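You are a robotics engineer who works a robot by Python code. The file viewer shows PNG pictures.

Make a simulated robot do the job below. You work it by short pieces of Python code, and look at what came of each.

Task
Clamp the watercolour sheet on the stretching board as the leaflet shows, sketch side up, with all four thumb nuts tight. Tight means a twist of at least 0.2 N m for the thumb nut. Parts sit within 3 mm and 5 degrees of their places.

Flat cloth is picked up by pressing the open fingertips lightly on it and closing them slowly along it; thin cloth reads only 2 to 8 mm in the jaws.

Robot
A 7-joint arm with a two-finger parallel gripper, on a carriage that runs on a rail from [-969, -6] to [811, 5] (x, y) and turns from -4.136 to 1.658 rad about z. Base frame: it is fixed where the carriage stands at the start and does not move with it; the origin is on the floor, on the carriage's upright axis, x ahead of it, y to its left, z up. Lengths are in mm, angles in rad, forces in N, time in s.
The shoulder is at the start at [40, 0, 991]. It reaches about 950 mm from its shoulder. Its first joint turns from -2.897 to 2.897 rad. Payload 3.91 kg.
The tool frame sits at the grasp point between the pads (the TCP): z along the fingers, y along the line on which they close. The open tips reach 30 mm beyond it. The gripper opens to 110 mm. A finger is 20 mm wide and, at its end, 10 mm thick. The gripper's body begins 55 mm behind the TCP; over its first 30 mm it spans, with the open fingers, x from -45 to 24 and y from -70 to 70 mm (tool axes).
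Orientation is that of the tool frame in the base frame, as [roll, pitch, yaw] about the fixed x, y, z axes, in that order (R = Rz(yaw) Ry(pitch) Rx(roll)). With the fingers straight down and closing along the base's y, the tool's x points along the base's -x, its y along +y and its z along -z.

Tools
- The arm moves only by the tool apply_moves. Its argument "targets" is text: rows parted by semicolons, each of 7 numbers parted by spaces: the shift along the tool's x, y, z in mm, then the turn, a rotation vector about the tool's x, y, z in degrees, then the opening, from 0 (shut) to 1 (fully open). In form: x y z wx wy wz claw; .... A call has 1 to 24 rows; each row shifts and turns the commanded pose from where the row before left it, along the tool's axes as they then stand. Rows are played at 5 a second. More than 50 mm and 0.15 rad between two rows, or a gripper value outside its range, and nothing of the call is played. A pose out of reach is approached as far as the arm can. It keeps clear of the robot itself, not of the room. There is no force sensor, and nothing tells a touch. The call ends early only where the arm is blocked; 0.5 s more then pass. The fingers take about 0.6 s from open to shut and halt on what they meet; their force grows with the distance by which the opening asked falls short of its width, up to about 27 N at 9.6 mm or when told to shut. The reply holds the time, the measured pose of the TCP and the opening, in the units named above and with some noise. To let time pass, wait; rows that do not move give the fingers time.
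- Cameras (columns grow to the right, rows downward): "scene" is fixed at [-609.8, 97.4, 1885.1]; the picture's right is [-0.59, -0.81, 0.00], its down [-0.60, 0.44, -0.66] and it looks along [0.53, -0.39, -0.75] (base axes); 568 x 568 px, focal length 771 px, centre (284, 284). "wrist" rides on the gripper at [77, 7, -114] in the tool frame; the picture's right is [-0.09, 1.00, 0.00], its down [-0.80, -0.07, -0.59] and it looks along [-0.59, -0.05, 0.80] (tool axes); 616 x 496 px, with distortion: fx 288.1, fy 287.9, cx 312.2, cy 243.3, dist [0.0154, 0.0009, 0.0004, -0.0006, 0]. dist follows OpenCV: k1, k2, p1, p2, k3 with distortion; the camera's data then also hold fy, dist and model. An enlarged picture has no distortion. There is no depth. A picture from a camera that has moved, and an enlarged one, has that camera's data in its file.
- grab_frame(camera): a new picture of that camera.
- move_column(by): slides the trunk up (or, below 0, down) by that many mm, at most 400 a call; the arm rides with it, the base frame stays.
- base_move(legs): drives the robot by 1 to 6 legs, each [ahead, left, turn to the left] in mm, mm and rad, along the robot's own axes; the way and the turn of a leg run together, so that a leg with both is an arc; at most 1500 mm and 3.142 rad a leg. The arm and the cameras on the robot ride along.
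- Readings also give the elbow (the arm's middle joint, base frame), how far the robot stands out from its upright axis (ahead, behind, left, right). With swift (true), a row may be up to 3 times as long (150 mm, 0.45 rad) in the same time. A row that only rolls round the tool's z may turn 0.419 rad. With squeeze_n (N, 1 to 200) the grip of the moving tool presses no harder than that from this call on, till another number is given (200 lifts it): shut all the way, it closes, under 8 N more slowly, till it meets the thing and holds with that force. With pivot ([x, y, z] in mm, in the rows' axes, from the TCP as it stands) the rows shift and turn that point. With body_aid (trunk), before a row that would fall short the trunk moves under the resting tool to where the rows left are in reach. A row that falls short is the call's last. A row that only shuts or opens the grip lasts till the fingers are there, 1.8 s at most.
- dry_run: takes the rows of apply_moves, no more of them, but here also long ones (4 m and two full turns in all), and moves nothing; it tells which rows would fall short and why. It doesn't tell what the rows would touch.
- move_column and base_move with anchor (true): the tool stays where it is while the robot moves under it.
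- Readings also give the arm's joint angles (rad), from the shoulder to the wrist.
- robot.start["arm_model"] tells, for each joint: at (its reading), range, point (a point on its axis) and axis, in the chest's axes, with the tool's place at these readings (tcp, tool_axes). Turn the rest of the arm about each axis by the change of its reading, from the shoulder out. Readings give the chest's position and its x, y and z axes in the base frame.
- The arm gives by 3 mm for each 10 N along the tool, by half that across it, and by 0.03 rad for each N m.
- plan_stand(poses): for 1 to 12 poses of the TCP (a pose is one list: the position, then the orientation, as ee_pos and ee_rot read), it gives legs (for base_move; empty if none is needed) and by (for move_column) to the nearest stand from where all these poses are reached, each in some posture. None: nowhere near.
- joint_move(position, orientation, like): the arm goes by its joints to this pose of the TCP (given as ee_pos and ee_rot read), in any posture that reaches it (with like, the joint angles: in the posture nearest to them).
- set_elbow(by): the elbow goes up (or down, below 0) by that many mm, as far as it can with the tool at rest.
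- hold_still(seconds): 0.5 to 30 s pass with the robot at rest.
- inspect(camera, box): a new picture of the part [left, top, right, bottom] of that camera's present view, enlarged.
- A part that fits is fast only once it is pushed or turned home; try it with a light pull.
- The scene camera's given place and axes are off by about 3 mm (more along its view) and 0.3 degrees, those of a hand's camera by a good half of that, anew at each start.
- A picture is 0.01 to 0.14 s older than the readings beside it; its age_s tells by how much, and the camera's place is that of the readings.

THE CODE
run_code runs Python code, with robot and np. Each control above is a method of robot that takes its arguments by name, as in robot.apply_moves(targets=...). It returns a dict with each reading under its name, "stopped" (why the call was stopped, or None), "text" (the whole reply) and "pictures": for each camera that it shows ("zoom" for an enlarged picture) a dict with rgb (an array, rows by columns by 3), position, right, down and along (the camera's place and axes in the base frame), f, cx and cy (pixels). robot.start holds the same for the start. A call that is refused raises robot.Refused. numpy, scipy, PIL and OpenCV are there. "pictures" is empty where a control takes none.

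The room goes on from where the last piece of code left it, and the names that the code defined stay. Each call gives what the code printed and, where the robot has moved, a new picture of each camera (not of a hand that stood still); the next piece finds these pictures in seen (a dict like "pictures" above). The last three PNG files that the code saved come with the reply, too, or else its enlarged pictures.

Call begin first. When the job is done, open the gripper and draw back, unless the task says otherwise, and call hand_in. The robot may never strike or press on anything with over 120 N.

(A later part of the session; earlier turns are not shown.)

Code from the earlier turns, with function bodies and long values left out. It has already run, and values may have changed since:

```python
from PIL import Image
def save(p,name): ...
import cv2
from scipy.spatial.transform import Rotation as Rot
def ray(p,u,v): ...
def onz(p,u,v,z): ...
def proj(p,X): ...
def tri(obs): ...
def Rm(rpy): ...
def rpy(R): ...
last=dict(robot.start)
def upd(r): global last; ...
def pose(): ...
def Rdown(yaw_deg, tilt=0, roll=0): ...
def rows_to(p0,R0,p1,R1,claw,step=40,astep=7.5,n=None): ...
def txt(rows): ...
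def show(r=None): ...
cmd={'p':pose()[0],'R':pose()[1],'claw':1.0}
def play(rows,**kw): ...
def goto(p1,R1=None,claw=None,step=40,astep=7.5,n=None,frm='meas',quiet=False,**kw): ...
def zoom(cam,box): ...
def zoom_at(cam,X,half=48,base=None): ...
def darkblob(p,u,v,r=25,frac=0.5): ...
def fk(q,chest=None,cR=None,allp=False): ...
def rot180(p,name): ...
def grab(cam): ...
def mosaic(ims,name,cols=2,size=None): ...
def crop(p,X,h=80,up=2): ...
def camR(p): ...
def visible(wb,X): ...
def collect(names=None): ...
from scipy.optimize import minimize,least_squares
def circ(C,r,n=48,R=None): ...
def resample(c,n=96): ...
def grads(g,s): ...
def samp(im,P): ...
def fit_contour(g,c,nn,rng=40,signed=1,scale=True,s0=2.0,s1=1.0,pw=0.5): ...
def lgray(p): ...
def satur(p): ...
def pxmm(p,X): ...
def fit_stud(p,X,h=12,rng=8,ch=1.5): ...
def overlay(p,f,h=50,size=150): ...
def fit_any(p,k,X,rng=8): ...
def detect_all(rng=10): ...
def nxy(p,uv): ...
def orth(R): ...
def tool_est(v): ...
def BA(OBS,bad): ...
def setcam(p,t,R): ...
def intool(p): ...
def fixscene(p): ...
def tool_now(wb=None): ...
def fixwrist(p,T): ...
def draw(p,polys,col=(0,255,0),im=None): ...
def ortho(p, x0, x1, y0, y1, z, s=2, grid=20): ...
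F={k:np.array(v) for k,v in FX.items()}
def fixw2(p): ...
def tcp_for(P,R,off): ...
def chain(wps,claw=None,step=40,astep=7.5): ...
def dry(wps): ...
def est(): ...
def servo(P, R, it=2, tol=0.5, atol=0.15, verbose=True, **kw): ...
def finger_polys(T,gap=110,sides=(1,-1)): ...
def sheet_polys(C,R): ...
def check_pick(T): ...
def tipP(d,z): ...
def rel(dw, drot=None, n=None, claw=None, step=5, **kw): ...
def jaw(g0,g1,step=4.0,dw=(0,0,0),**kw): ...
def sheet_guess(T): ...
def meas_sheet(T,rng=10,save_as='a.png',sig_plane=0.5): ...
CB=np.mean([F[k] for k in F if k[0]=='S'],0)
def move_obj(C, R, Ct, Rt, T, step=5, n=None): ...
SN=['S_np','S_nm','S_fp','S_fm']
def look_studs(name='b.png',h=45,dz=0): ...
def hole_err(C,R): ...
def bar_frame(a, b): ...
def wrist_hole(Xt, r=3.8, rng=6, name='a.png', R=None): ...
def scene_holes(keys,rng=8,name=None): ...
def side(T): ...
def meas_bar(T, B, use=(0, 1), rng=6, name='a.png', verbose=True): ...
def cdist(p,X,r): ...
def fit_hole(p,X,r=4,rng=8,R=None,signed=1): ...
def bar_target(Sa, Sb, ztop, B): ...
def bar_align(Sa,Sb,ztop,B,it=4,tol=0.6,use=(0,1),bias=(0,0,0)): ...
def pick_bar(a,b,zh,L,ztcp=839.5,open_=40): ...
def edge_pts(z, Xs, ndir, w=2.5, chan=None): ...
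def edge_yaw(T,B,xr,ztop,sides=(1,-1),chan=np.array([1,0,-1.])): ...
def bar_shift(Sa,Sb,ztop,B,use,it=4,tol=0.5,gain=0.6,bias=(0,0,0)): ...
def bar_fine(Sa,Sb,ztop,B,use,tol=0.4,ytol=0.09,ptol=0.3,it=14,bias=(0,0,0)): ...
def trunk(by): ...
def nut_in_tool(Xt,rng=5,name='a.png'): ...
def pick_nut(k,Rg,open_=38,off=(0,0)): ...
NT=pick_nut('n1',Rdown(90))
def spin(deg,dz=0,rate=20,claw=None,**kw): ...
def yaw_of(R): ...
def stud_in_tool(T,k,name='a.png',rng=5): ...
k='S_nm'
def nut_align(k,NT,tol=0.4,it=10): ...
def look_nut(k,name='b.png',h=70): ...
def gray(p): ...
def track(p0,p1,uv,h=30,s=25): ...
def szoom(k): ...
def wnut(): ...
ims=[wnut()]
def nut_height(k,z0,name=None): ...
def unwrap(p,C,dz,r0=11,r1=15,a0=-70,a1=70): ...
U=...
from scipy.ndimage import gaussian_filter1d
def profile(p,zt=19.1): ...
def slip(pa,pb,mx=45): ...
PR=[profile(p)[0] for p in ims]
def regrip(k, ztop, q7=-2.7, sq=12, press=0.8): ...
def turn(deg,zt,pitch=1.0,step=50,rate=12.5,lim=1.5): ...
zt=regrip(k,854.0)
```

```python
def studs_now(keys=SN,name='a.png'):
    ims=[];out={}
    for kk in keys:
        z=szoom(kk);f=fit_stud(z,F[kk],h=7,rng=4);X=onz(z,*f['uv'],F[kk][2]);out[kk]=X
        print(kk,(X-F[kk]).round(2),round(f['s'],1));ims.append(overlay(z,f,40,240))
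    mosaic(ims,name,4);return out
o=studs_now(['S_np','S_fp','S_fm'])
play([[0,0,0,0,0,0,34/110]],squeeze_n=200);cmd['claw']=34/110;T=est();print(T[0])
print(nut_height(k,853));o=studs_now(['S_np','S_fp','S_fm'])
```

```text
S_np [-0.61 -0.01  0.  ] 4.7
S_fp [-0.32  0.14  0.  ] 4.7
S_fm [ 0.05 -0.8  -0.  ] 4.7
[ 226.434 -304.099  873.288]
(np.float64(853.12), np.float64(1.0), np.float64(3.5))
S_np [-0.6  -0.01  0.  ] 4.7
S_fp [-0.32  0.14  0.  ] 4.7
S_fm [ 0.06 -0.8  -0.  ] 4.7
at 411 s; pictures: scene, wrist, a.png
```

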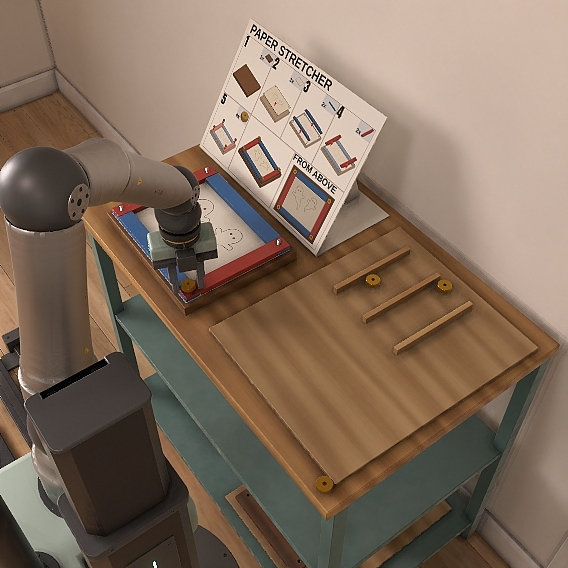

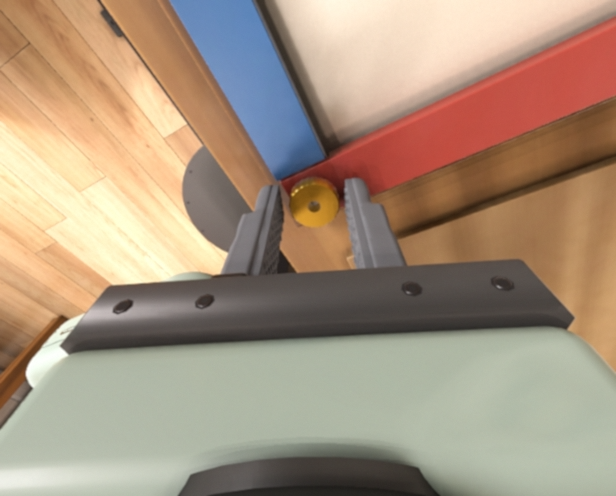

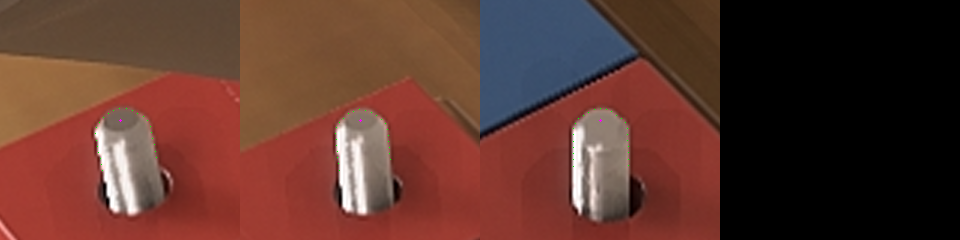

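```python
S_orig={kk:F[kk].copy() for kk in SN}
def board_update(obs):
    ks=list(obs);A=np.array([S_orig[kk][:2] for kk in ks]);Bm=np.array([obs[kk][:2] for kk in ks]);c=CB[:2]
    def f(x,P): return (P-c)@Rot.from_euler('z',x[2]*1e-3).as_matrix()[:2,:2].T+c+x[:2]
    r=least_squares(lambda x:(f(x,A)-Bm).ravel(),np.zeros(3))
    for kk in SN: F[kk][:2]=f(r.x,S_orig[kk][:2])
    print(' board moved',r.x[:2].round(2),'turned deg %.2f'%np.degrees(r.x[2]*1e-3),'res',np.abs(r.fun).max().round(2))
board_update(o);print(nut_height(k,853))
class Watch:
    def __init__(s,k):
        s.keys=[kk for kk in SN if kk!=k];s.ref={kk:szoom(kk) for kk in s.keys};s.uv={kk:proj(s.ref[kk],F[kk]-[0,0,8]) for kk in s.keys}
    def check(s):
        out={}
        for kk in s.keys:
            z=szoom(kk);d,m=track(s.ref[kk],z,s.uv[kk],h=45,s=80)
            if m>0.85: out[kk]=round(float(np.linalg.norm(d)/pxmm(z,F[kk])),1)
        return out
def turn(deg,zt,pitch=1.0,step=25,rate=12.5,lim=3,k=None,blim=2.5):
    p0=profile(wnut(),zt)[0];done=0;W=Watch(k)
    while done<deg-1e-6:
        d=min(step,deg-done);spin(d,dz=pitch*d/360,rate=rate);done+=d
        upd(robot.hold_still(seconds=0.5));p1,C=profile(wnut(),zt);s=slip(p0,p1);b=W.check()
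        print('  turned',done,'slip',s[0],s[1],'nut',C[:2].round(2),'z',last['ee_pos'][2],'q7',last['joint angles'][6],'gap',last['finger_gap'],'board',b)
        if abs(s[0])>lim or s[1]<0.55 or last['stopped']: return done,'slip'
        if b and max(b.values())>blim: return done,'board'
    return done,None
zt=regrip(k,853.1,sq=8)
print(turn(300,zt,k=k));print(nut_height(k,852,'a.png'))
```

```text
board moved [-0.39 -0.35] turned deg 0.17 res 0.23
(np.float64(853.46), np.float64(0.05), np.float64(3.5))
 regrip off [-0.09 -0.33 -0.09] tilt 0.05 tries 1
  turned 25 slip -0.25 0.98 nut [ 0.41 -0.01] z 872.6 q7 -2.147 gap 26.1 board {'S_np': 0.0, 'S_fp': 0.0, 'S_fm': 0.0}
  turned 50 slip -0.25 0.95 nut [0.28 0.11] z 872.6 q7 -1.735 gap 25.9 board {'S_fp': 0.0, 'S_fm': 0.0}
  turned 75 slip -1.5 0.92 nut [0.03 0.12] z 872.6 q7 -1.309 gap 25.9 board {'S_fp': 0.0, 'S_fm': 0.0}
  turned 100 slip -1.75 0.97 nut [0.07 0.12] z 872.9 q7 -0.885 gap 25.9 board {'S_fp': 0.0, 'S_fm': 0.1}
  turned 125 slip -1.75 0.97 nut [0.37 0.17] z 872.4 q7 -0.447 gap 25.9 board {'S_fp': 0.0, 'S_fm': 0.3}
  turned 150 slip -1.5 0.98 nut [0.51 0.2 ] z 872.4 q7 -0.03 gap 25.9 board {'S_fp': 0.0, 'S_fm': 0.3}
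  turned 175 slip -2.0 0.98 nut [0.78 0.19] z 872.5 q7 0.403 gap 25.9 board {'S_fp': 0.0, 'S_fm': 0.5}
  turned 200 slip -1.75 0.97 nut [0.94 0.19] z 872.6 q7 0.826 gap 25.9 board {'S_fp': 0.0, 'S_fm': 0.5}
  turned 225 slip -1.5 0.97 nut [0.94 0.19] z 872.5 q7 1.244 gap 25.9 board {'S_fp': 0.0, 'S_fm': 0.5}
  turned 250 slip -1.5 0.97 nut [0.94 0.18] z 872.5 q7 1.677 gap 25.9 board {'S_fp': 0.0, 'S_fm': 0.5}
  turned 275 slip -1.75 0.97 nut [0.86 0.16] z 872.3 q7 2.129 gap 25.9 board {'S_fp': 0.0, 'S_fm': 0.5}
  turned 300 slip -1.5 0.96 nut [0.94 0.2 ] z 872.2 q7 2.559 gap 25.9 board {'S_fp': 0.0, 'S_fm': 0.5}
(300, None)
(np.float64(852.36), np.float64(0.61), np.float64(3.0))
at 434 s; pictures: scene, wrist, a.png
```

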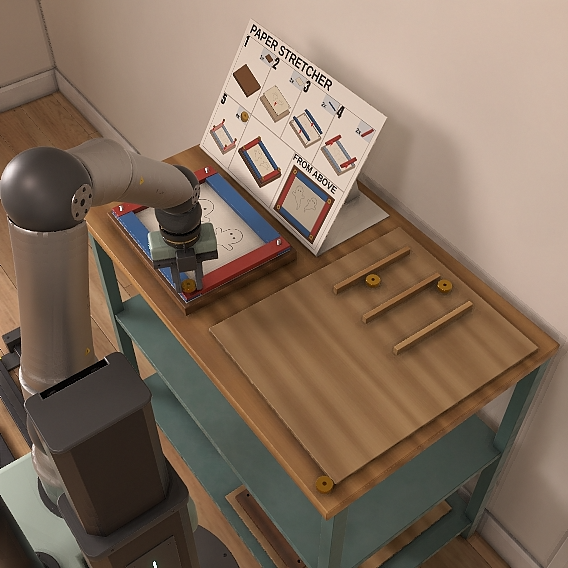

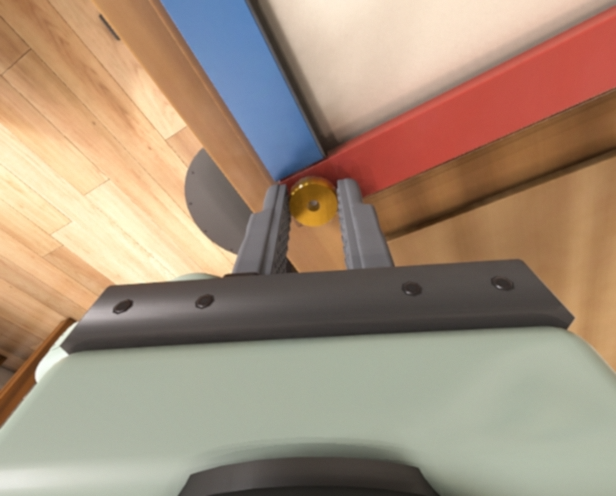

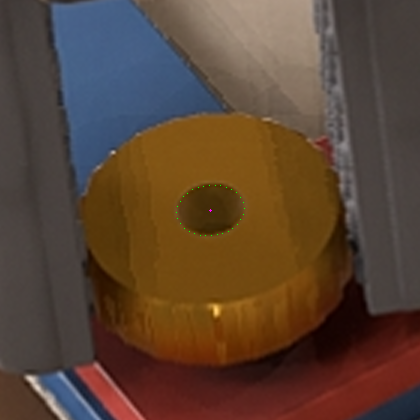

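```python
play([[0,0,0,0,0,0,34/110]],squeeze_n=200);cmd['claw']=34/110
board_update(studs_now(['S_np','S_fp','S_fm']));h=nut_height(k,852.4);print(h)
zt=regrip(k,h[0],sq=8)
print(turn(300,zt,k=k,step=15));print(nut_height(k,852,'a.png'))
```

```text
S_np [-0.31 -0.03  0.  ] 4.6
S_fp [-0.22  0.09  0.  ] 4.7
S_fm [-0.1  -0.52 -0.  ] 4.7
 board moved [-0.65 -0.57] turned deg 0.26 res 0.12
(np.float64(852.67), np.float64(0.11), np.float64(3.4))
 regrip off [-0.12 -0.34 -0.52] tilt 0.20 tries 1
  turned 15 slip 0.0 0.99 nut [0.37 0.07] z 872.2 q7 -2.334 gap 25.7 board {'S_np': 0.0, 'S_fp': 0.0, 'S_fm': 0.0}
  turned 30 slip 0.0 0.97 nut [0.45 0.09] z 872.2 q7 -2.091 gap 25.7 board {'S_np': 0.0, 'S_fp': 0.0, 'S_fm': 0.0}
  turned 45 slip 0.25 0.95 nut [0.34 0.13] z 872.1 q7 -1.836 gap 25.7 board {'S_fp': 0.0, 'S_fm': 0.0}
  turned 60 slip 0.25 0.93 nut [0.37 0.13] z 872.1 q7 -1.583 gap 25.7 board {'S_fp': 0.0, 'S_fm': 0.0}
  turned 75 slip 0.5 0.96 nut [0.36 0.12] z 872.1 q7 -1.33 gap 25.7 board {'S_fp': 0.0, 'S_fm': 0.0}
  turned 90 slip 0.25 0.99 nut [0.29 0.12] z 872.0 q7 -1.075 gap 25.7 board {'S_fp': 0.0, 'S_fm': 0.0}
  turned 105 slip 0.25 0.99 nut [0.28 0.11] z 872.0 q7 -0.822 gap 25.7 board {'S_fp': 0.0, 'S_fm': 0.0}
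  turned 120 slip 0.25 0.99 nut [0.29 0.11] z 872.0 q7 -0.565 gap 25.7 board {'S_fp': 0.0, 'S_fm': 0.0}
  turned 135 slip 0.5 0.99 nut [0.47 0.15] z 872.2 q7 -0.312 gap 25.7 board {'S_fp': 0.0, 'S_fm': 0.3}
  turned 150 slip 0.5 0.99 nut [0.49 0.16] z 872.0 q7 -0.037 gap 25.7 board {'S_fp': 0.0, 'S_fm': 0.3}
  turned 165 slip 0.5 0.97 nut [0.53 0.15] z 872.0 q7 0.22 gap 25.7 board {'S_fp': 0.0, 'S_fm': 0.3}
  turned 180 slip 0.5 0.98 nut [0.56 0.15] z 872.0 q7 0.475 gap 25.7 board {'S_fp': 0.0, 'S_fm': 0.3}
  turned 195 slip 0.5 0.99 nut [0.57 0.17] z 871.9 q7 0.728 gap 25.7 board {'S_fp': 0.0, 'S_fm': 0.3}
  turned 210 slip 1.0 0.99 nut [0.76 0.18] z 872.0 q7 0.986 gap 25.7 board {'S_fp': 0.0, 'S_fm': 0.3}
  turned 225 slip 1.0 0.99 nut [0.83 0.15] z 872.0 q7 1.236 gap 25.7 board {'S_fp': 0.0, 'S_fm': 0.3}
  turned 240 slip 1.0 0.99 nut [0.87 0.13] z 872.1 q7 1.503 gap 25.7 board {'S_fp': 0.0, 'S_fm': 0.3}
  turned 255 slip 1.25 0.99 nut [0.94 0.18] z 872.1 q7 1.747 gap 25.7 board {'S_fp': 0.0, 'S_fm': 0.3}
  turned 270 slip 1.25 0.99 nut [0.93 0.18] z 872.0 q7 2.011 gap 25.7 board {'S_fp': 0.0, 'S_fm': 0.3}
  turned 285 slip 1.25 0.99 nut [0.9  0.19] z 872.0 q7 2.274 gap 25.7 board {'S_fp': 0.0, 'S_fm': 0.3}
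  turned 300 slip 1.25 0.97 nut [0.94 0.18] z 872.0 q7 2.524 gap 25.7 board {'S_fp': 0.0, 'S_fm': 0.3}
(300, None)
(np.float64(851.62), np.float64(0.54), np.float64(3.1))
at 467 s; pictures: scene, wrist, a.png
```

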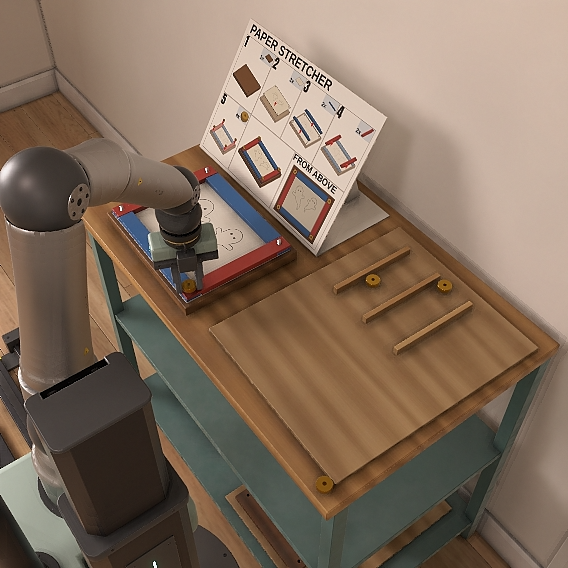

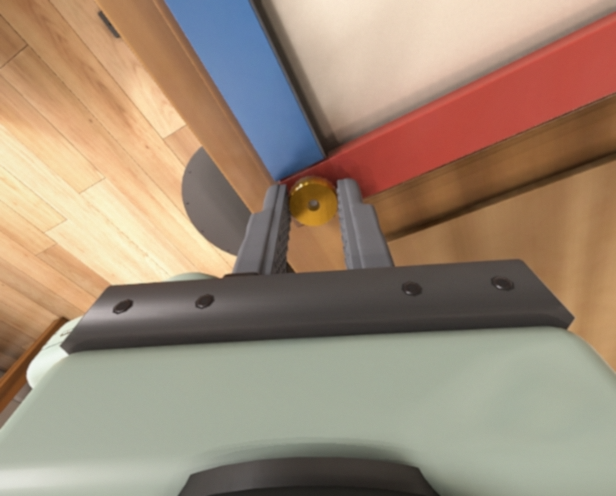

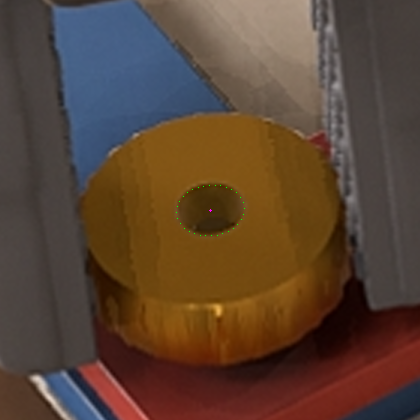

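```python
play([[0,0,0,0,0,0,34/110]],squeeze_n=200);cmd['claw']=34/110
board_update(studs_now(['S_np','S_fp','S_fm']));h=nut_height(k,851.7);print(h)
zt=regrip(k,h[0],sq=8)
print(turn(300,zt,k=k,step=20));print(nut_height(k,851.5,'a.png'))
```

```text
S_np [-0.15 -0.06  0.  ] 4.6
S_fp [-0.13  0.11  0.  ] 4.7
S_fm [ 0.07 -0.53 -0.  ] 4.7
 board moved [-0.77 -0.79] turned deg 0.35 res 0.16
(np.float64(851.83), np.float64(0.13), np.float64(3.5))
 regrip off [0.31 0.36 0.61] tilt 0.19 tries 4
  turned 20 slip 0.0 1.0 nut [-0.24  0.11] z 870.4 q7 -2.251 gap 26.0 board {'S_np': 0.0, 'S_fp': 0.0, 'S_fm': 0.0}
  turned 40 slip 0.0 0.97 nut [-0.22  0.13] z 870.3 q7 -1.899 gap 26.0 board {'S_np': 0.0, 'S_fp': 0.0, 'S_fm': 0.0}
  turned 60 slip 0.0 0.97 nut [-0.29  0.1 ] z 870.4 q7 -1.571 gap 26.0 board {'S_np': 0.0, 'S_fp': 0.0, 'S_fm': 0.0}
  turned 80 slip 0.25 0.99 nut [-0.48  0.16] z 870.2 q7 -1.227 gap 26.0 board {'S_fp': 0.0, 'S_fm': 0.0}
  turned 100 slip 0.25 0.99 nut [-0.43  0.16] z 870.2 q7 -0.894 gap 26.0 board {'S_fp': 0.0, 'S_fm': 0.0}
  turned 120 slip 0.25 0.99 nut [-0.44  0.15] z 870.7 q7 -0.548 gap 26.0 board {'S_fp': 0.0, 'S_fm': 0.0}
  turned 140 slip 0.25 0.99 nut [-0.37  0.19] z 870.6 q7 -0.213 gap 26.0 board {'S_fp': 0.0, 'S_fm': 0.1}
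  turned 160 slip 0.0 0.99 nut [-0.27  0.16] z 870.7 q7 0.138 gap 26.0 board {'S_fp': 0.0, 'S_fm': 0.0}
  turned 180 slip 0.5 0.99 nut [-0.06  0.19] z 871.5 q7 0.468 gap 26.0 board {'S_fp': 0.0, 'S_fm': 0.1}
  turned 200 slip 1.0 0.99 nut [0.17 0.2 ] z 871.5 q7 0.829 gap 26.0 board {'S_fp': 0.0, 'S_fm': 0.4}
  turned 220 slip 3.0 0.98 nut [0.72 0.18] z 870.7 q7 1.162 gap 26.0 board {'S_fp': 0.0, 'S_fm': 0.4}
  turned 240 slip 9.0 0.97 nut [1.87 0.16] z 869.9 q7 1.51 gap 26.5 board {'S_fp': 0.1, 'S_fm': 0.4}
(240, 'slip')
(np.float64(848.09), np.float64(-3.52), np.float64(0.5))
at 492 s; pictures: scene, wrist, a.png
```

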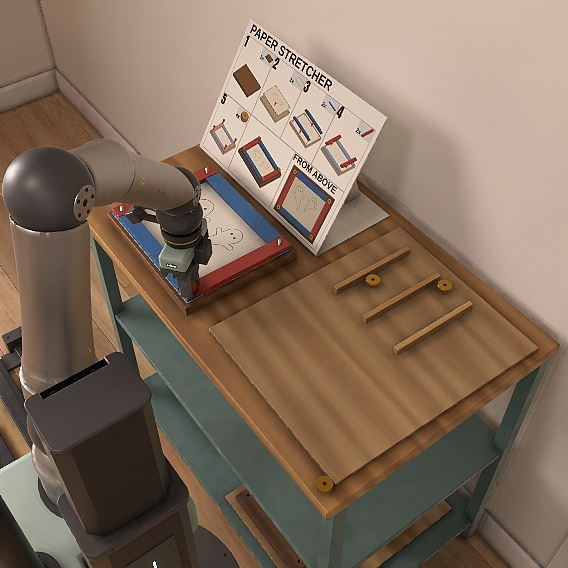

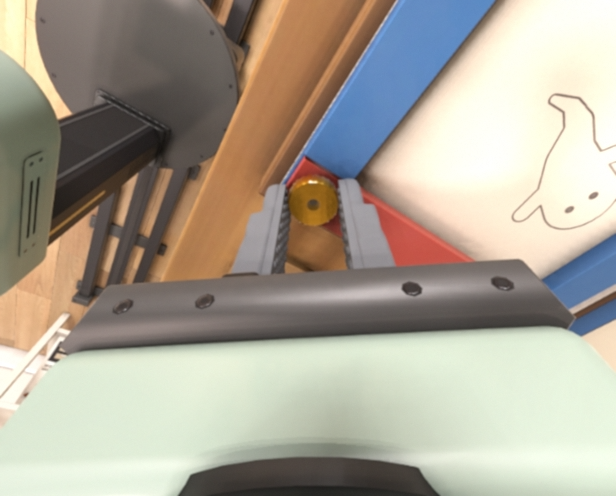

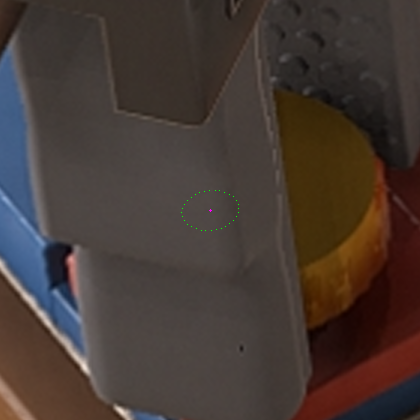

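```python
def bar_mask(x0,x1,y0,y1,s,k):
    xs=np.arange(x1,x0,-1/s);ys=np.arange(y0,y1,1/s);Xg,Yg=np.meshgrid(xs,ys)
    c=np.mean([F[kk][:2] for kk in SN],0);ux=(F['S_np']-F['S_nm'])[:2];ux/=np.linalg.norm(ux)
    u=(Xg-c[0])*ux[0]+(Yg-c[1])*ux[1];v=-(Xg-c[0])*ux[1]+(Yg-c[1])*ux[0]
    m=(np.abs(u)<149)&(np.abs(v)<119)&((np.abs(u)>109)|(np.abs(v)>79))
    return m&(np.hypot(Xg-F[k][0],Yg-F[k][1])>22),Xg,Yg
def rotgauge(wa,wb,T,k,name=None):
    s=2.5;x0,x1,y0,y1=F[k][0]-170,F[k][0]+170,F[k][1]-170,F[k][1]+170
    A=fixwrist(wa,T);Bq=fixwrist(wb,T)
    m,Xg,Yg=bar_mask(x0,x1,y0,y1,s,k)
    P=np.stack([Xg.ravel(),Yg.ravel(),np.full(Xg.size,837.3)],1);c=(P-A['position'])@camR(A)
    u=(c[:,0]/c[:,2]*A['f']+A['cx']).reshape(m.shape);v=(c[:,1]/c[:,2]*A['f']+A['cy']).reshape(m.shape)
    m&=(c[:,2].reshape(m.shape)>30)&(u>12)&(u<604)&(v>8)&(v<250)&~((v>170)&(u>215)&(u<410))
    a=ortho(A,x0,x1,y0,y1,837.3,s,0);b=ortho(Bq,x0,x1,y0,y1,837.3,s,0)
    def ch(im):
        im=im.astype('float32')+8;return cv2.GaussianBlur(np.log(im[...,0]/im[...,2])+0.5*np.log(im[...,1]/im[...,0]),(0,0),1.0)
    Wm=np.eye(2,3,dtype='float32')
    cc,Wm=cv2.findTransformECC(ch(a),ch(b),Wm,cv2.MOTION_EUCLIDEAN,(3,200,1e-7),m.astype('uint8'),3)
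    if name: Image.fromarray((a*(0.35+0.65*m[...,None])).astype('uint8')).save(name)
    ang=np.arctan2(Wm[1,0],Wm[0,0]);ctr=np.array([170*s,170*s,1]);sh=(Wm@ctr-ctr[:2])/s
    return ang,sh,cc
def release_gauge(k,name='a.png'):
    T=tool_now();wa=grab('wrist');r0=dict(last)
    play([[0,0,0,0,0,0,34/110]],squeeze_n=200);cmd['claw']=34/110;upd(robot.hold_still(seconds=0.7))
    wb=grab('wrist');ang,sh,cc=rotgauge(wa,wb,T,k,name)
    print(' spring-back %.3f deg -> %.2f N m'%(np.degrees(ang),abs(ang)/0.03),'shift',sh.round(2),'cc %.3f'%cc,'| readings: yaw',r0['ee_rot'][2],last['ee_rot'][2],'q7',r0['joint angles'][6],last['joint angles'][6])
    return ang/0.03
release_gauge(k)
```

```text
spring-back -0.011 deg -> 0.01 N m shift [ 0.01 -0.03] cc 1.000 | readings: yaw 0.659 0.659 q7 1.51 1.51
at 494 s; pictures: scene, wrist, a.png
```

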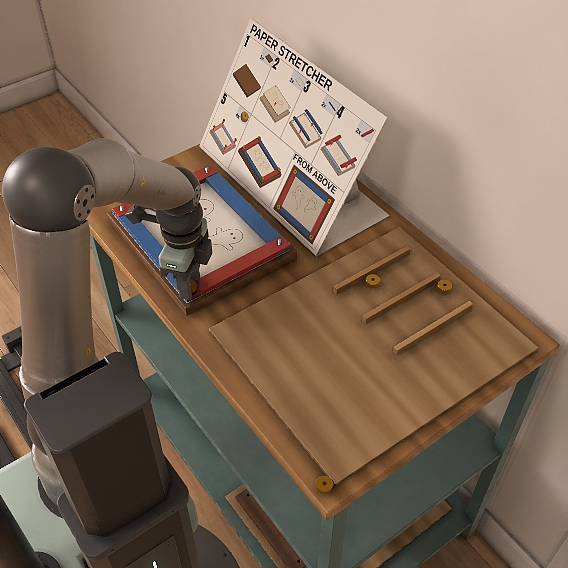

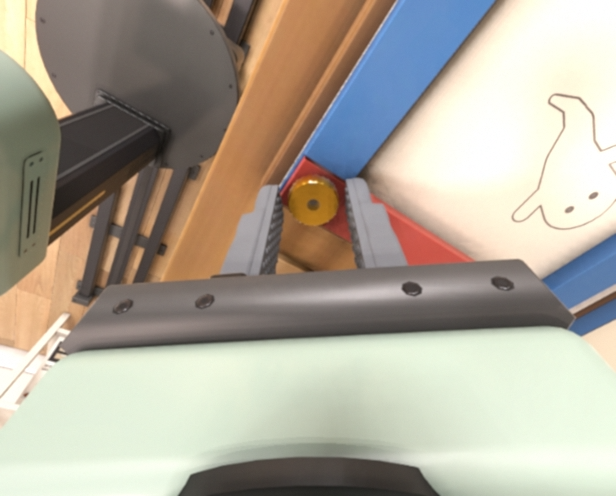

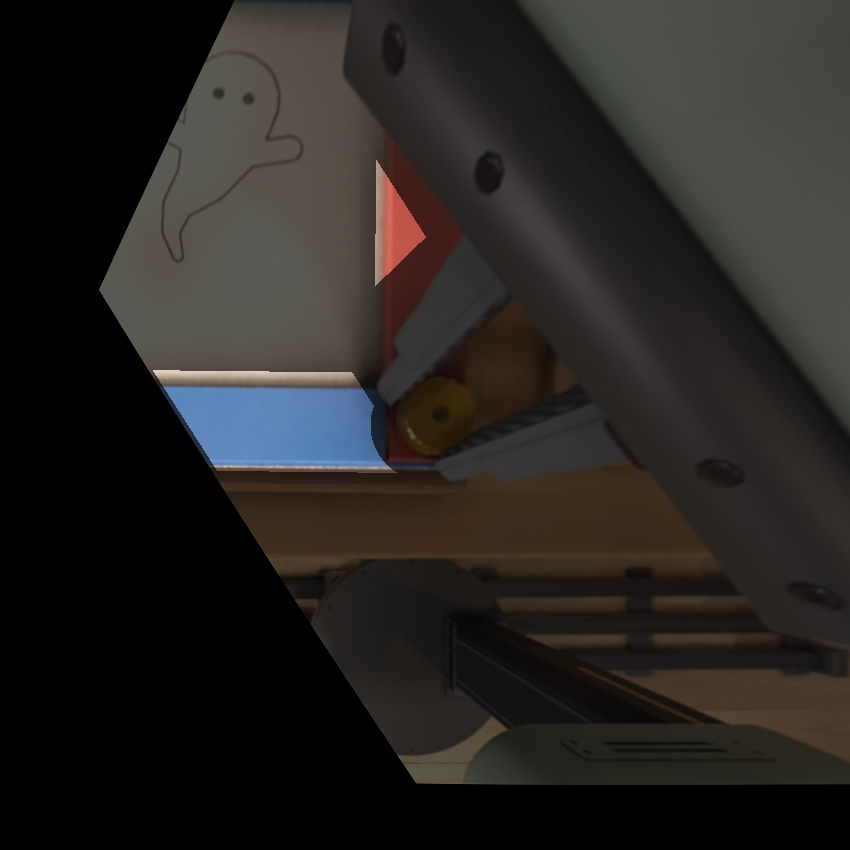

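```python
print(tool_now()[0]-F[k],nut_in_tool(np.array([1.5,0,19.1]),name=None)[0])
zt=regrip(k,851.2,q7=1.2,sq=200);show()
def tighten_steps(k,zt,n,step,lim=3,blim=2.5):
    p0,C0=profile(wnut(),zt);W=Watch(k);T=tool_now();wa=grab('wrist');tot=0;act=0
    for i in range(n):
        spin(step,rate=step/2);tot+=step;upd(robot.hold_still(seconds=0.5))
        wb=grab('wrist');ang,sh,cc=rotgauge_big(wa,wb,T,k,step);act+=np.degrees(ang);wa=wb;T=tool_now(wb)
        p1,C=profile(wnut(),zt);s=slip(p0,p1);b=W.check()
        print('  asked',tot,'tool turned %.2f'%act,'slip',s[0],s[1],'nut',C[:2].round(2),'gap',last['finger_gap'],'board',b,'cc %.3f'%cc)
        if abs(s[0])>lim or s[1]<0.55 or last['stopped']: return 'slip'
        if b and max(b.values())>blim: return 'board'
def rotgauge_big(wa,wb,T,k,guess):
    # as rotgauge, with the second picture pre-turned by the asked angle; returns the tool's turn (rad, clockwise)
    s=2.5;x0,x1,y0,y1=F[k][0]-170,F[k][0]+170,F[k][1]-170,F[k][1]+170
    T2=(T[0],T[1]@Rot.from_euler('z',guess,degrees=True).as_matrix())
    A=fixwrist(wa,T);Bq=fixwrist(wb,T2);m,Xg,Yg=bar_mask(x0,x1,y0,y1,s,k)
    P=np.stack([Xg.ravel(),Yg.ravel(),np.full(Xg.size,837.3)],1)
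    for Q in (A,Bq):
        c=(P-Q['position'])@camR(Q);u=(c[:,0]/c[:,2]*Q['f']+Q['cx']).reshape(m.shape);v=(c[:,1]/c[:,2]*Q['f']+Q['cy']).reshape(m.shape)
        m&=(c[:,2].reshape(m.shape)>30)&(u>12)&(u<604)&(v>8)&(v<250)&~((v>170)&(u>215)&(u<410))
    def ch(im):
        im=im.astype('float32')+8;return cv2.GaussianBlur(np.log(im[...,0]/im[...,2])+0.5*np.log(im[...,1]/im[...,0]),(0,0),1.0)
    a=ortho(A,x0,x1,y0,y1,837.3,s,0);b=ortho(Bq,x0,x1,y0,y1,837.3,s,0)
    try: cc,Wm=cv2.findTransformECC(ch(a),ch(b),np.eye(2,3,dtype='float32'),cv2.MOTION_EUCLIDEAN,(3,200,1e-7),m.astype('uint8'),3)
    except cv2.error: return np.radians(guess),np.zeros(2),0
    ang=np.arctan2(Wm[1,0],Wm[0,0]);ctr=np.array([170*s,170*s,1])
    return np.radians(guess)-ang,(Wm@ctr-ctr[:2])/s,cc
print(tighten_steps(k,zt,4,4))
release_gauge(k)
```

```text
[-1.089 -1.727 21.764] [ 1.534  0.137 19.1  ]
 regrip off [0.6  0.07 0.7 ] tilt 0.27 tries 6
t 503.8 pos [226.6, -306.2, 871.0] rot [3.141, 0.004, 0.965] gap 25.5 q [1.328, 0.117, 0.323, 2.26, -0.056, 0.771, 1.211] stop None
  asked 4 tool turned 4.12 slip 3.75 0.99 nut [-0.38  0.16] gap 25.6 board {'S_np': 0.1, 'S_fp': 0.0, 'S_fm': 0.0} cc 0.999
slip
 spring-back -0.007 deg -> 0.00 N m shift [-0.09 -0.01] cc 1.000 | readings: yaw 0.895 0.895 q7 1.269 1.269
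at 506 s; pictures: scene, wrist, a.png
```

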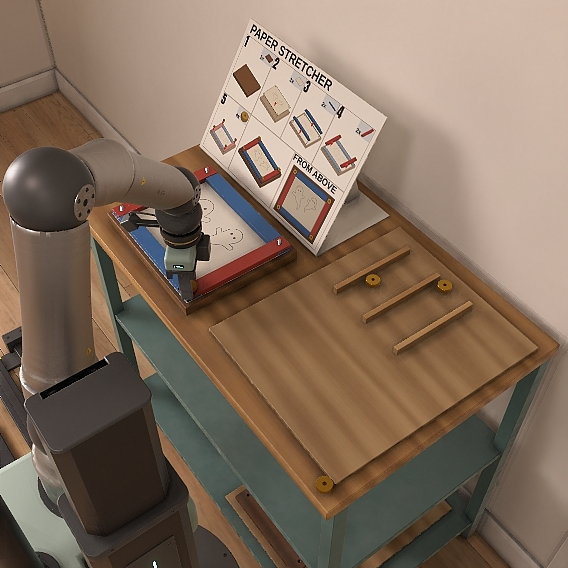

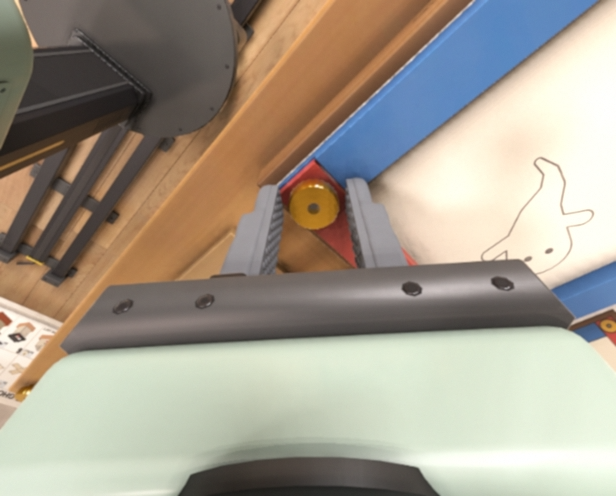

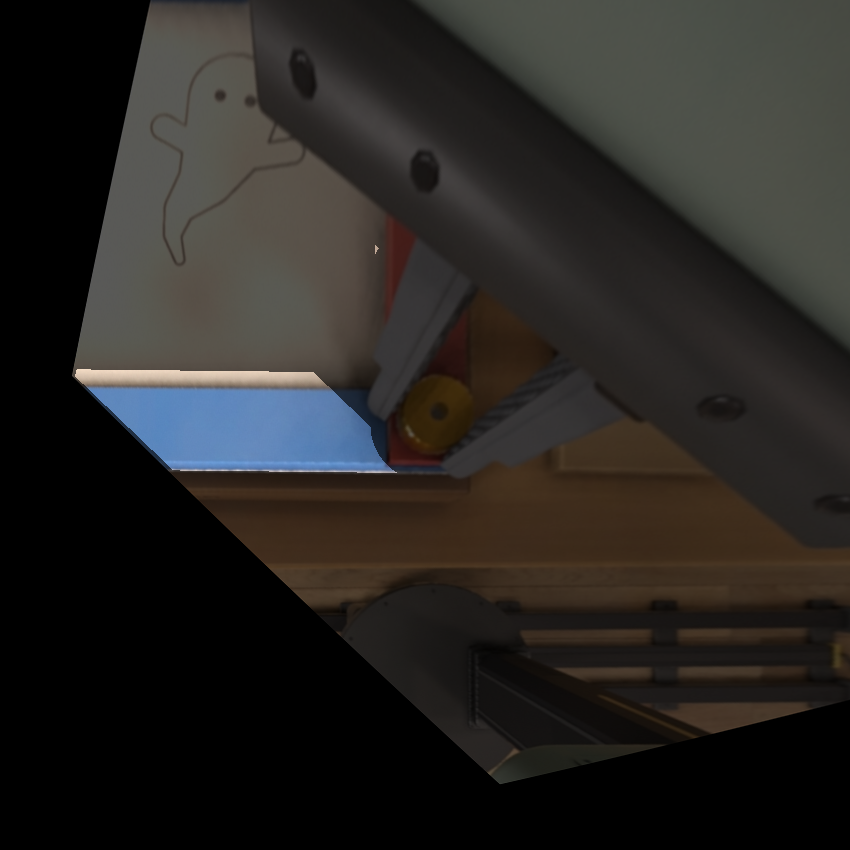

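```python
zt=regrip(k,851.2,q7=1.0,sq=200);show()
def flicks(k,zt,steps,blim=2.5,rows=1):
    p0,C0=profile(wnut(),zt);W=Watch(k);T=tool_now();wa=grab('wrist');out=[]
    for st in steps:
        spin(st,rate=st/rows+1e-6);w1=grab('wrist');r1=dict(last);upd(robot.hold_still(seconds=0.7))
        wb=grab('wrist');ang,sh,cc=rotgauge_big(wa,wb,T,k,st);wa=wb;T=tool_now(wb);relax=rotgauge_big(w1,wb,T,k,0)[0]
        p1,C=profile(wnut(),zt);s=slip(p0,p1,mx=50);p0=p1;b=W.check()
        print('  asked',st,'tool turned %.2f'%np.degrees(ang),'(late %.3f)'%np.degrees(relax),'slip',s[0],s[1],'=> nut turned %.1f'%(np.degrees(ang)-s[0]),'nut',C[:2].round(2),'gap',last['finger_gap'],'board',b,'cc %.3f'%cc,'q7',last['joint angles'][6])
        out.append(np.degrees(ang)-s[0])
        if last['stopped'] or (b and max(b.values())>blim): break
    return out
flicks(k,zt,[4,6,9,13])
```

```text
regrip off [-0.15 -0.11  0.  ] tilt 0.30 tries 0
t 509.2 pos [225.8, -305.2, 870.9] rot [3.136, 0.002, 1.16] gap 25.8 q [1.335, 0.115, 0.326, 2.262, -0.051, 0.768, 1.005] stop None
  asked 4 tool turned 3.60 (late 0.296) slip 0.0 1.0 => nut turned 3.6 nut [-0.18  0.16] gap 25.8 board {'S_np': 0.0, 'S_fp': 0.0, 'S_fm': 0.0} cc 1.000 q7 1.068
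  asked 6 tool turned 6.07 (late 0.214) slip 0.0 1.0 => nut turned 6.1 nut [-0.18  0.16] gap 25.8 board {'S_np': 0.0, 'S_fp': 0.0, 'S_fm': 0.0} cc 0.999 q7 1.171
  asked 9 tool turned 9.22 (late 0.603) slip 0.0 1.0 => nut turned 9.2 nut [-0.17  0.17] gap 25.8 board {'S_fp': 0.0, 'S_fm': 0.1} cc 0.996 q7 1.325
  asked 13 tool turned 13.67 (late 0.547) slip 0.0 1.0 => nut turned 13.7 nut [-0.17  0.17] gap 25.8 board {'S_fp': 0.0, 'S_fm': 0.2} cc 0.990 q7 1.555
at 514 s; pictures: scene, wrist, 1718_zoom.png, 1719_zoom.png, 1720_zoom.png
```

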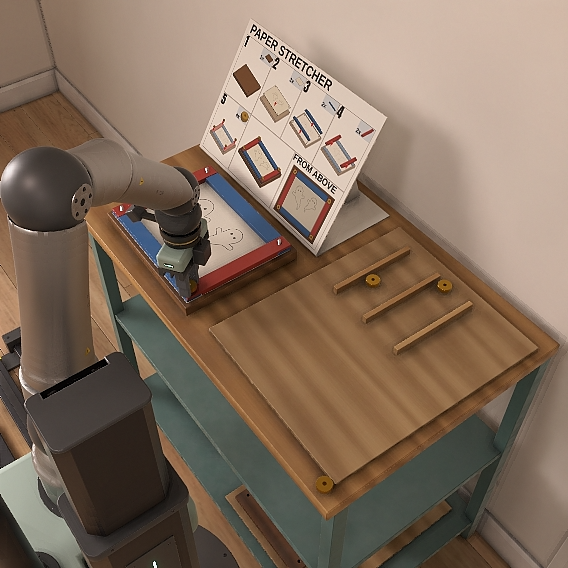

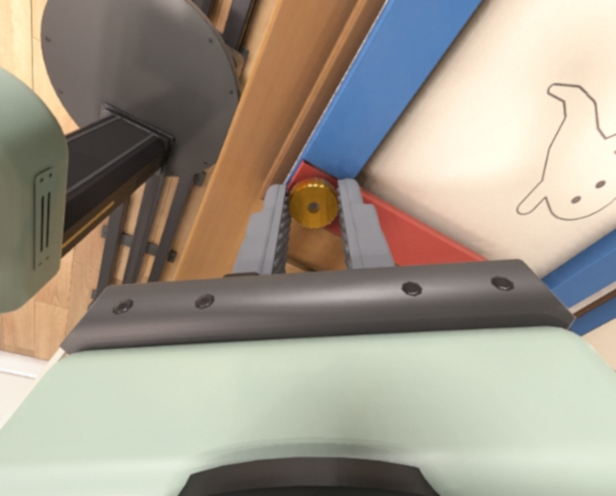

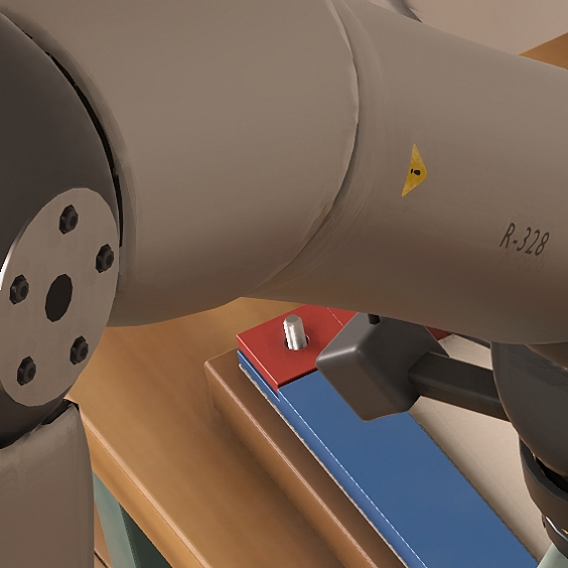

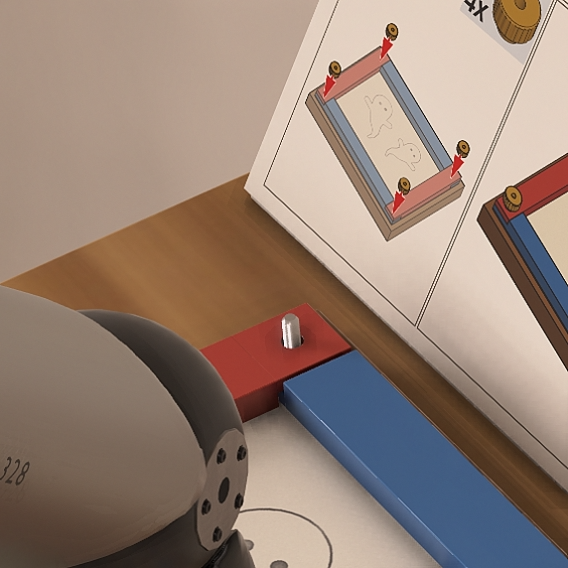

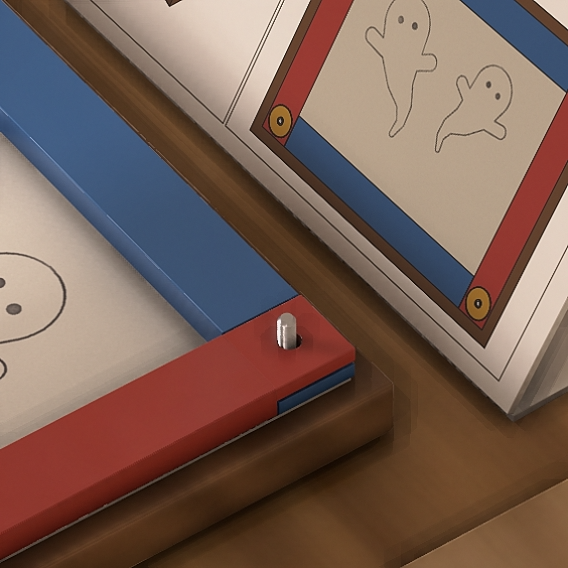

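```python
def creep_turn(k,zt,deg,step=5,lim=2.5,blim=1.5,laglim=0.9,quiet=True):
    p0,C0=profile(wnut(),zt);W=Watch(k);T=tool_now();wa=grab('wrist');tot=0;act=0;log=[];y0=yaw_of(T[1]);why=None
    while tot<deg-1e-6:
        spin(step,dz=step/360,rate=step+1e-6);tot+=step;upd(robot.hold_still(seconds=0.7))
        T=tool_now();lag=tot-((y0-yaw_of(T[1])+10)%360-10)
        p1,C=profile(wnut(),zt);s=slip(p0,p1);b=W.check()
        log.append('%d:lag%.1f/s%.1f/b%.1f'%(tot,lag,s[0],max(b.values()) if b else -1))
        if abs(s[0])>lim or s[1]<0.55 or last['stopped']: why='slip';break
        if b and max(b.values())>blim: why='board';break
        if lag>laglim: why='lag';break
        if last['joint angles'][6]>2.75: why='range';break
    print(' '.join(log));print(' ->',why,'nut',C[:2].round(2),'gap',last['finger_gap'],'q7',last['joint angles'][6]);save(seen['wrist'],'a.png')
    return why
creep_turn(k,zt,55);release_gauge(k);print(nut_height(k,851))
```

```text
5:lag-0.2/s0.2/b0.0 10:lag-0.1/s0.2/b0.0 15:lag-0.2/s0.2/b0.0 20:lag0.1/s0.2/b0.0 25:lag-0.0/s0.2/b0.1 30:lag0.1/s0.2/b0.1 35:lag0.1/s0.5/b0.1 40:lag0.2/s0.8/b0.1 45:lag0.2/s1.5/b0.2 50:lag0.1/s2.8/b0.1
 -> slip nut [0.11 0.17] gap 25.9 q7 2.421
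 spring-back -0.006 deg -> 0.00 N m shift [-0.23 -1.38] cc 1.000 | readings: yaw -0.266 -0.265 q7 2.421 2.423
(np.float64(850.96), np.float64(0.56), np.float64(3.5))
at 528 s; pictures: scene, wrist, a.png
```

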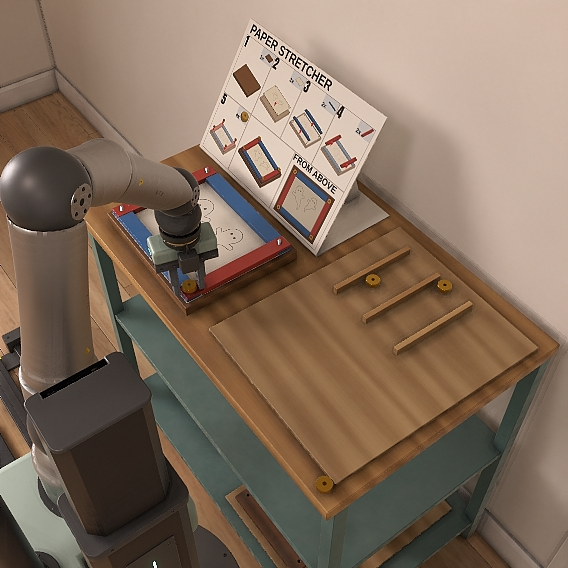

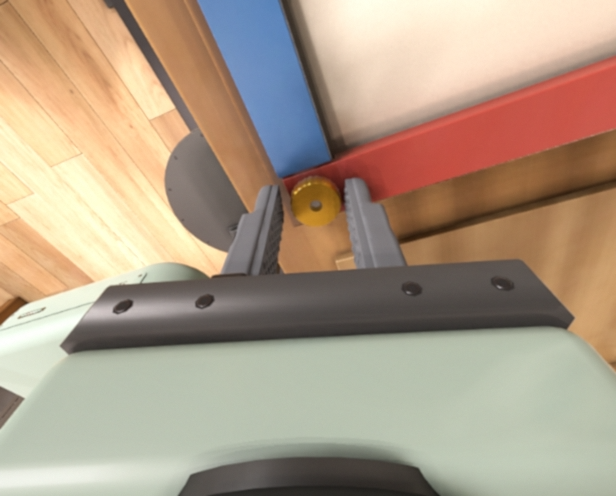

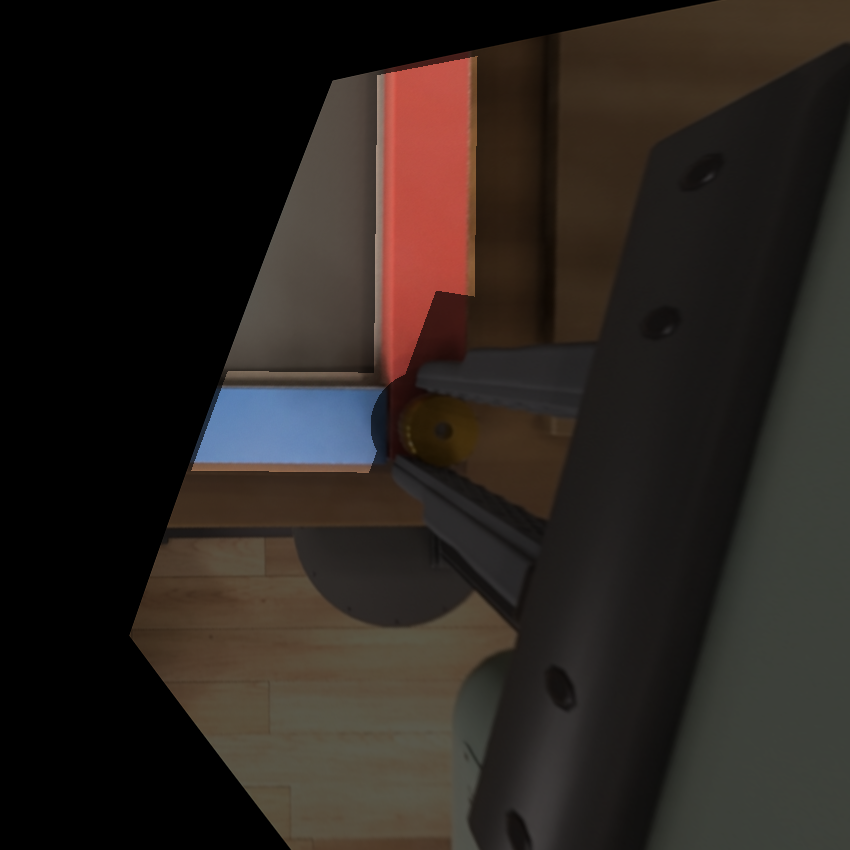

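```python
board_update(studs_now(['S_np','S_fp','S_fm']));h=nut_height(k,851);print(h)
zt=regrip(k,h[0],q7=0.5,sq=200)
def until_slide(k,zt,deg,step=5,blim=2.0,need=20):
    p0,C0=profile(wnut(),zt);W=Watch(k);tot=0;log=[];nut=0;hist=[];why=None;y0=yaw_of(tool_now()[1])
    while tot<deg-1e-6:
        spin(step,dz=0,rate=step+1e-6);tot+=step;upd(robot.hold_still(seconds=0.6))
        T=tool_now();lag=tot-((y0-yaw_of(T[1])+10)%360-10)
        p1,C=profile(wnut(),zt);s=slip(p0,p1,mx=int(step+6));p0=p1;b=W.check();nut+=step-s[0];hist.append(step-s[0])
        log.append('%d: nut %.1f (m%.2f) x%.1f g%.1f lag%.1f b%.1f'%(tot,step-s[0],s[1],C[0],last['finger_gap'],lag,max(b.values()) if b else -1))
        n=int(np.ceil(need/step))
        if last['stopped']: why='stopped';break
        if b and max(b.values())>blim: why='board';break
        if abs(C[0])>4.5: why='rolled';break
        if len(hist)>=n and sum(hist[-n:])<0.12*n*step: why='slides';break
        if last['joint angles'][6]>2.75: why='range';break
    print('\n'.join(log));print(' ->',why,'nut turned %.1f'%nut,'q7',last['joint angles'][6]);save(wnut(),'a.png')
    return why
until_slide(k,zt,120);release_gauge(k)
```

```text
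S_np [-0.16 -0.02  0.  ] 4.7
S_fp [-0.04  0.11  0.  ] 4.7
S_fm [ 0.   -0.46 -0.  ] 4.6
 board moved [-0.89 -0.98] turned deg 0.43 res 0.11
(np.float64(851.06), np.float64(0.08), np.float64(3.5))
 regrip off [ 0.03  0.19 -1.  ] tilt 0.29 tries 1
5: nut 0.2 (m0.98) x0.2 g25.1 lag0.0 b0.0
10: nut 2.8 (m0.99) x0.2 g25.0 lag0.2 b0.0
15: nut 4.5 (m0.99) x0.3 g25.1 lag0.2 b0.0
20: nut 4.5 (m0.99) x0.2 g25.1 lag-0.1 b0.0
25: nut 4.8 (m1.00) x0.1 g25.1 lag0.1 b0.0
30: nut 4.5 (m1.00) x0.1 g25.1 lag-0.1 b0.0
35: nut 4.8 (m1.00) x0.0 g25.1 lag0.3 b0.1
40: nut 4.5 (m1.00) x-0.0 g25.1 lag0.3 b0.1
45: nut 5.0 (m1.00) x0.0 g25.1 lag0.4 b0.1
50: nut 4.5 (m1.00) x-0.0 g25.5 lag0.0 b0.1
55: nut 5.0 (m1.00) x-0.0 g25.5 lag0.3 b0.1
60: nut 4.5 (m1.00) x-0.1 g25.5 lag0.3 b0.1
65: nut 4.5 (m1.00) x-0.1 g25.5 lag0.1 b0.1
70: nut 0.8 (m0.99) x-0.3 g25.7 lag0.1 b0.1
75: nut 0.8 (m0.99) x-0.3 g26.1 lag0.2 b0.1
80: nut 0.2 (m0.99) x-0.3 g26.1 lag0.1 b0.1
85: nut 0.0 (m0.98) x-1.0 g25.9 lag0.2 b0.1
 -> slides nut turned 55.8 q7 1.981
 spring-back -0.535 deg -> 0.31 N m shift [-0.61  0.74] cc 1.000 | readings: yaw 0.179 0.169 q7 1.981 1.988
at 553 s; pictures: scene, wrist, a.png
```

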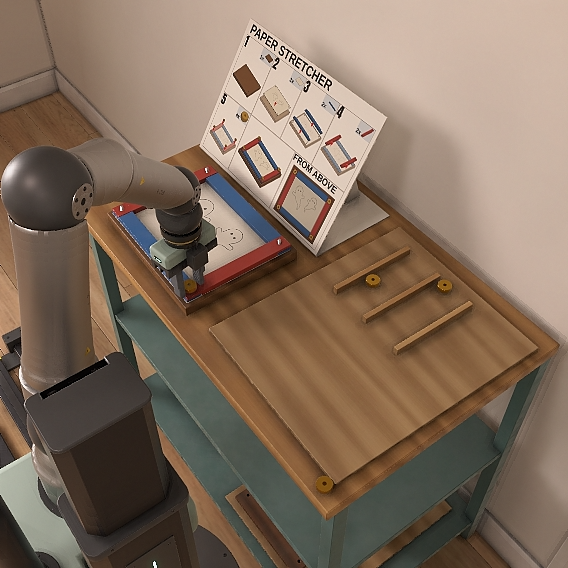

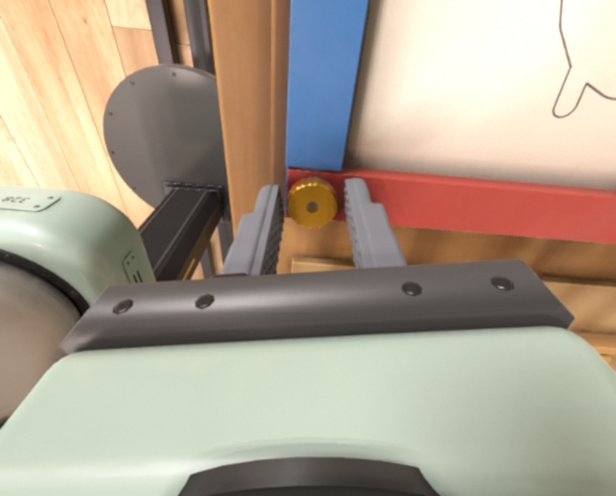

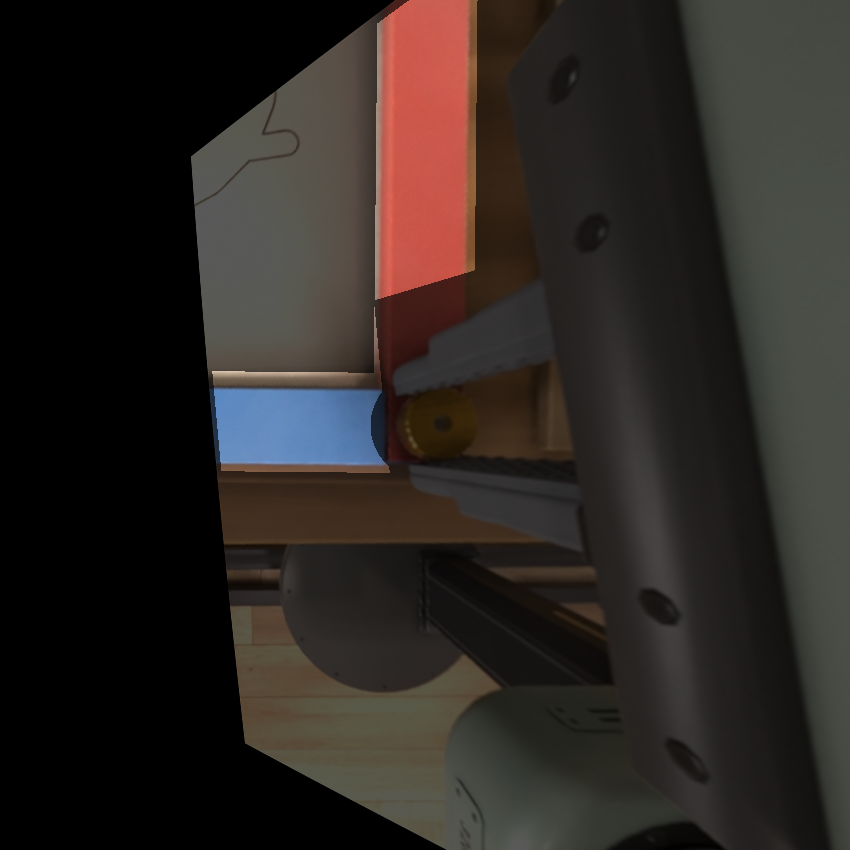

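```python
zt=regrip(k,850.9,q7=1.75,sq=200)
until_slide(k,zt,60,step=4,need=16);release_gauge(k)
spin(np.degrees(2.45-last['joint angles'][6]));upd(robot.hold_still(seconds=0.5))
board_update(studs_now(['S_np','S_fp','S_fm']));print(nut_height(k,851,'b.png'))
```

```text
regrip off [-0.11  0.53  0.28] tilt 0.08 tries 0
4: nut 0.5 (m0.99) x-0.2 g25.9 lag0.1 b0.0
8: nut 0.2 (m0.99) x-0.7 g26.0 lag0.1 b0.0
12: nut 0.0 (m0.99) x-0.7 g25.9 lag0.1 b0.0
16: nut -0.2 (m0.98) x-0.7 g25.7 lag-0.1 b0.0
 -> slides nut turned 0.5 q7 2.016
 spring-back 0.011 deg -> 0.01 N m shift [-0.39 -0.35] cc 1.000 | readings: yaw 0.13 0.13 q7 2.016 2.014
S_np [ 0.1  -0.05  0.  ] 4.6
S_fp [-0.04  0.04  0.  ] 4.7
S_fm [ 0.07 -0.15 -0.  ] 4.6
 board moved [-0.85 -1.04] turned deg 0.45 res 0.09
(np.float64(850.99), np.float64(0.09), np.float64(3.4))
at 563 s; pictures: scene, wrist, a.png, b.png
```

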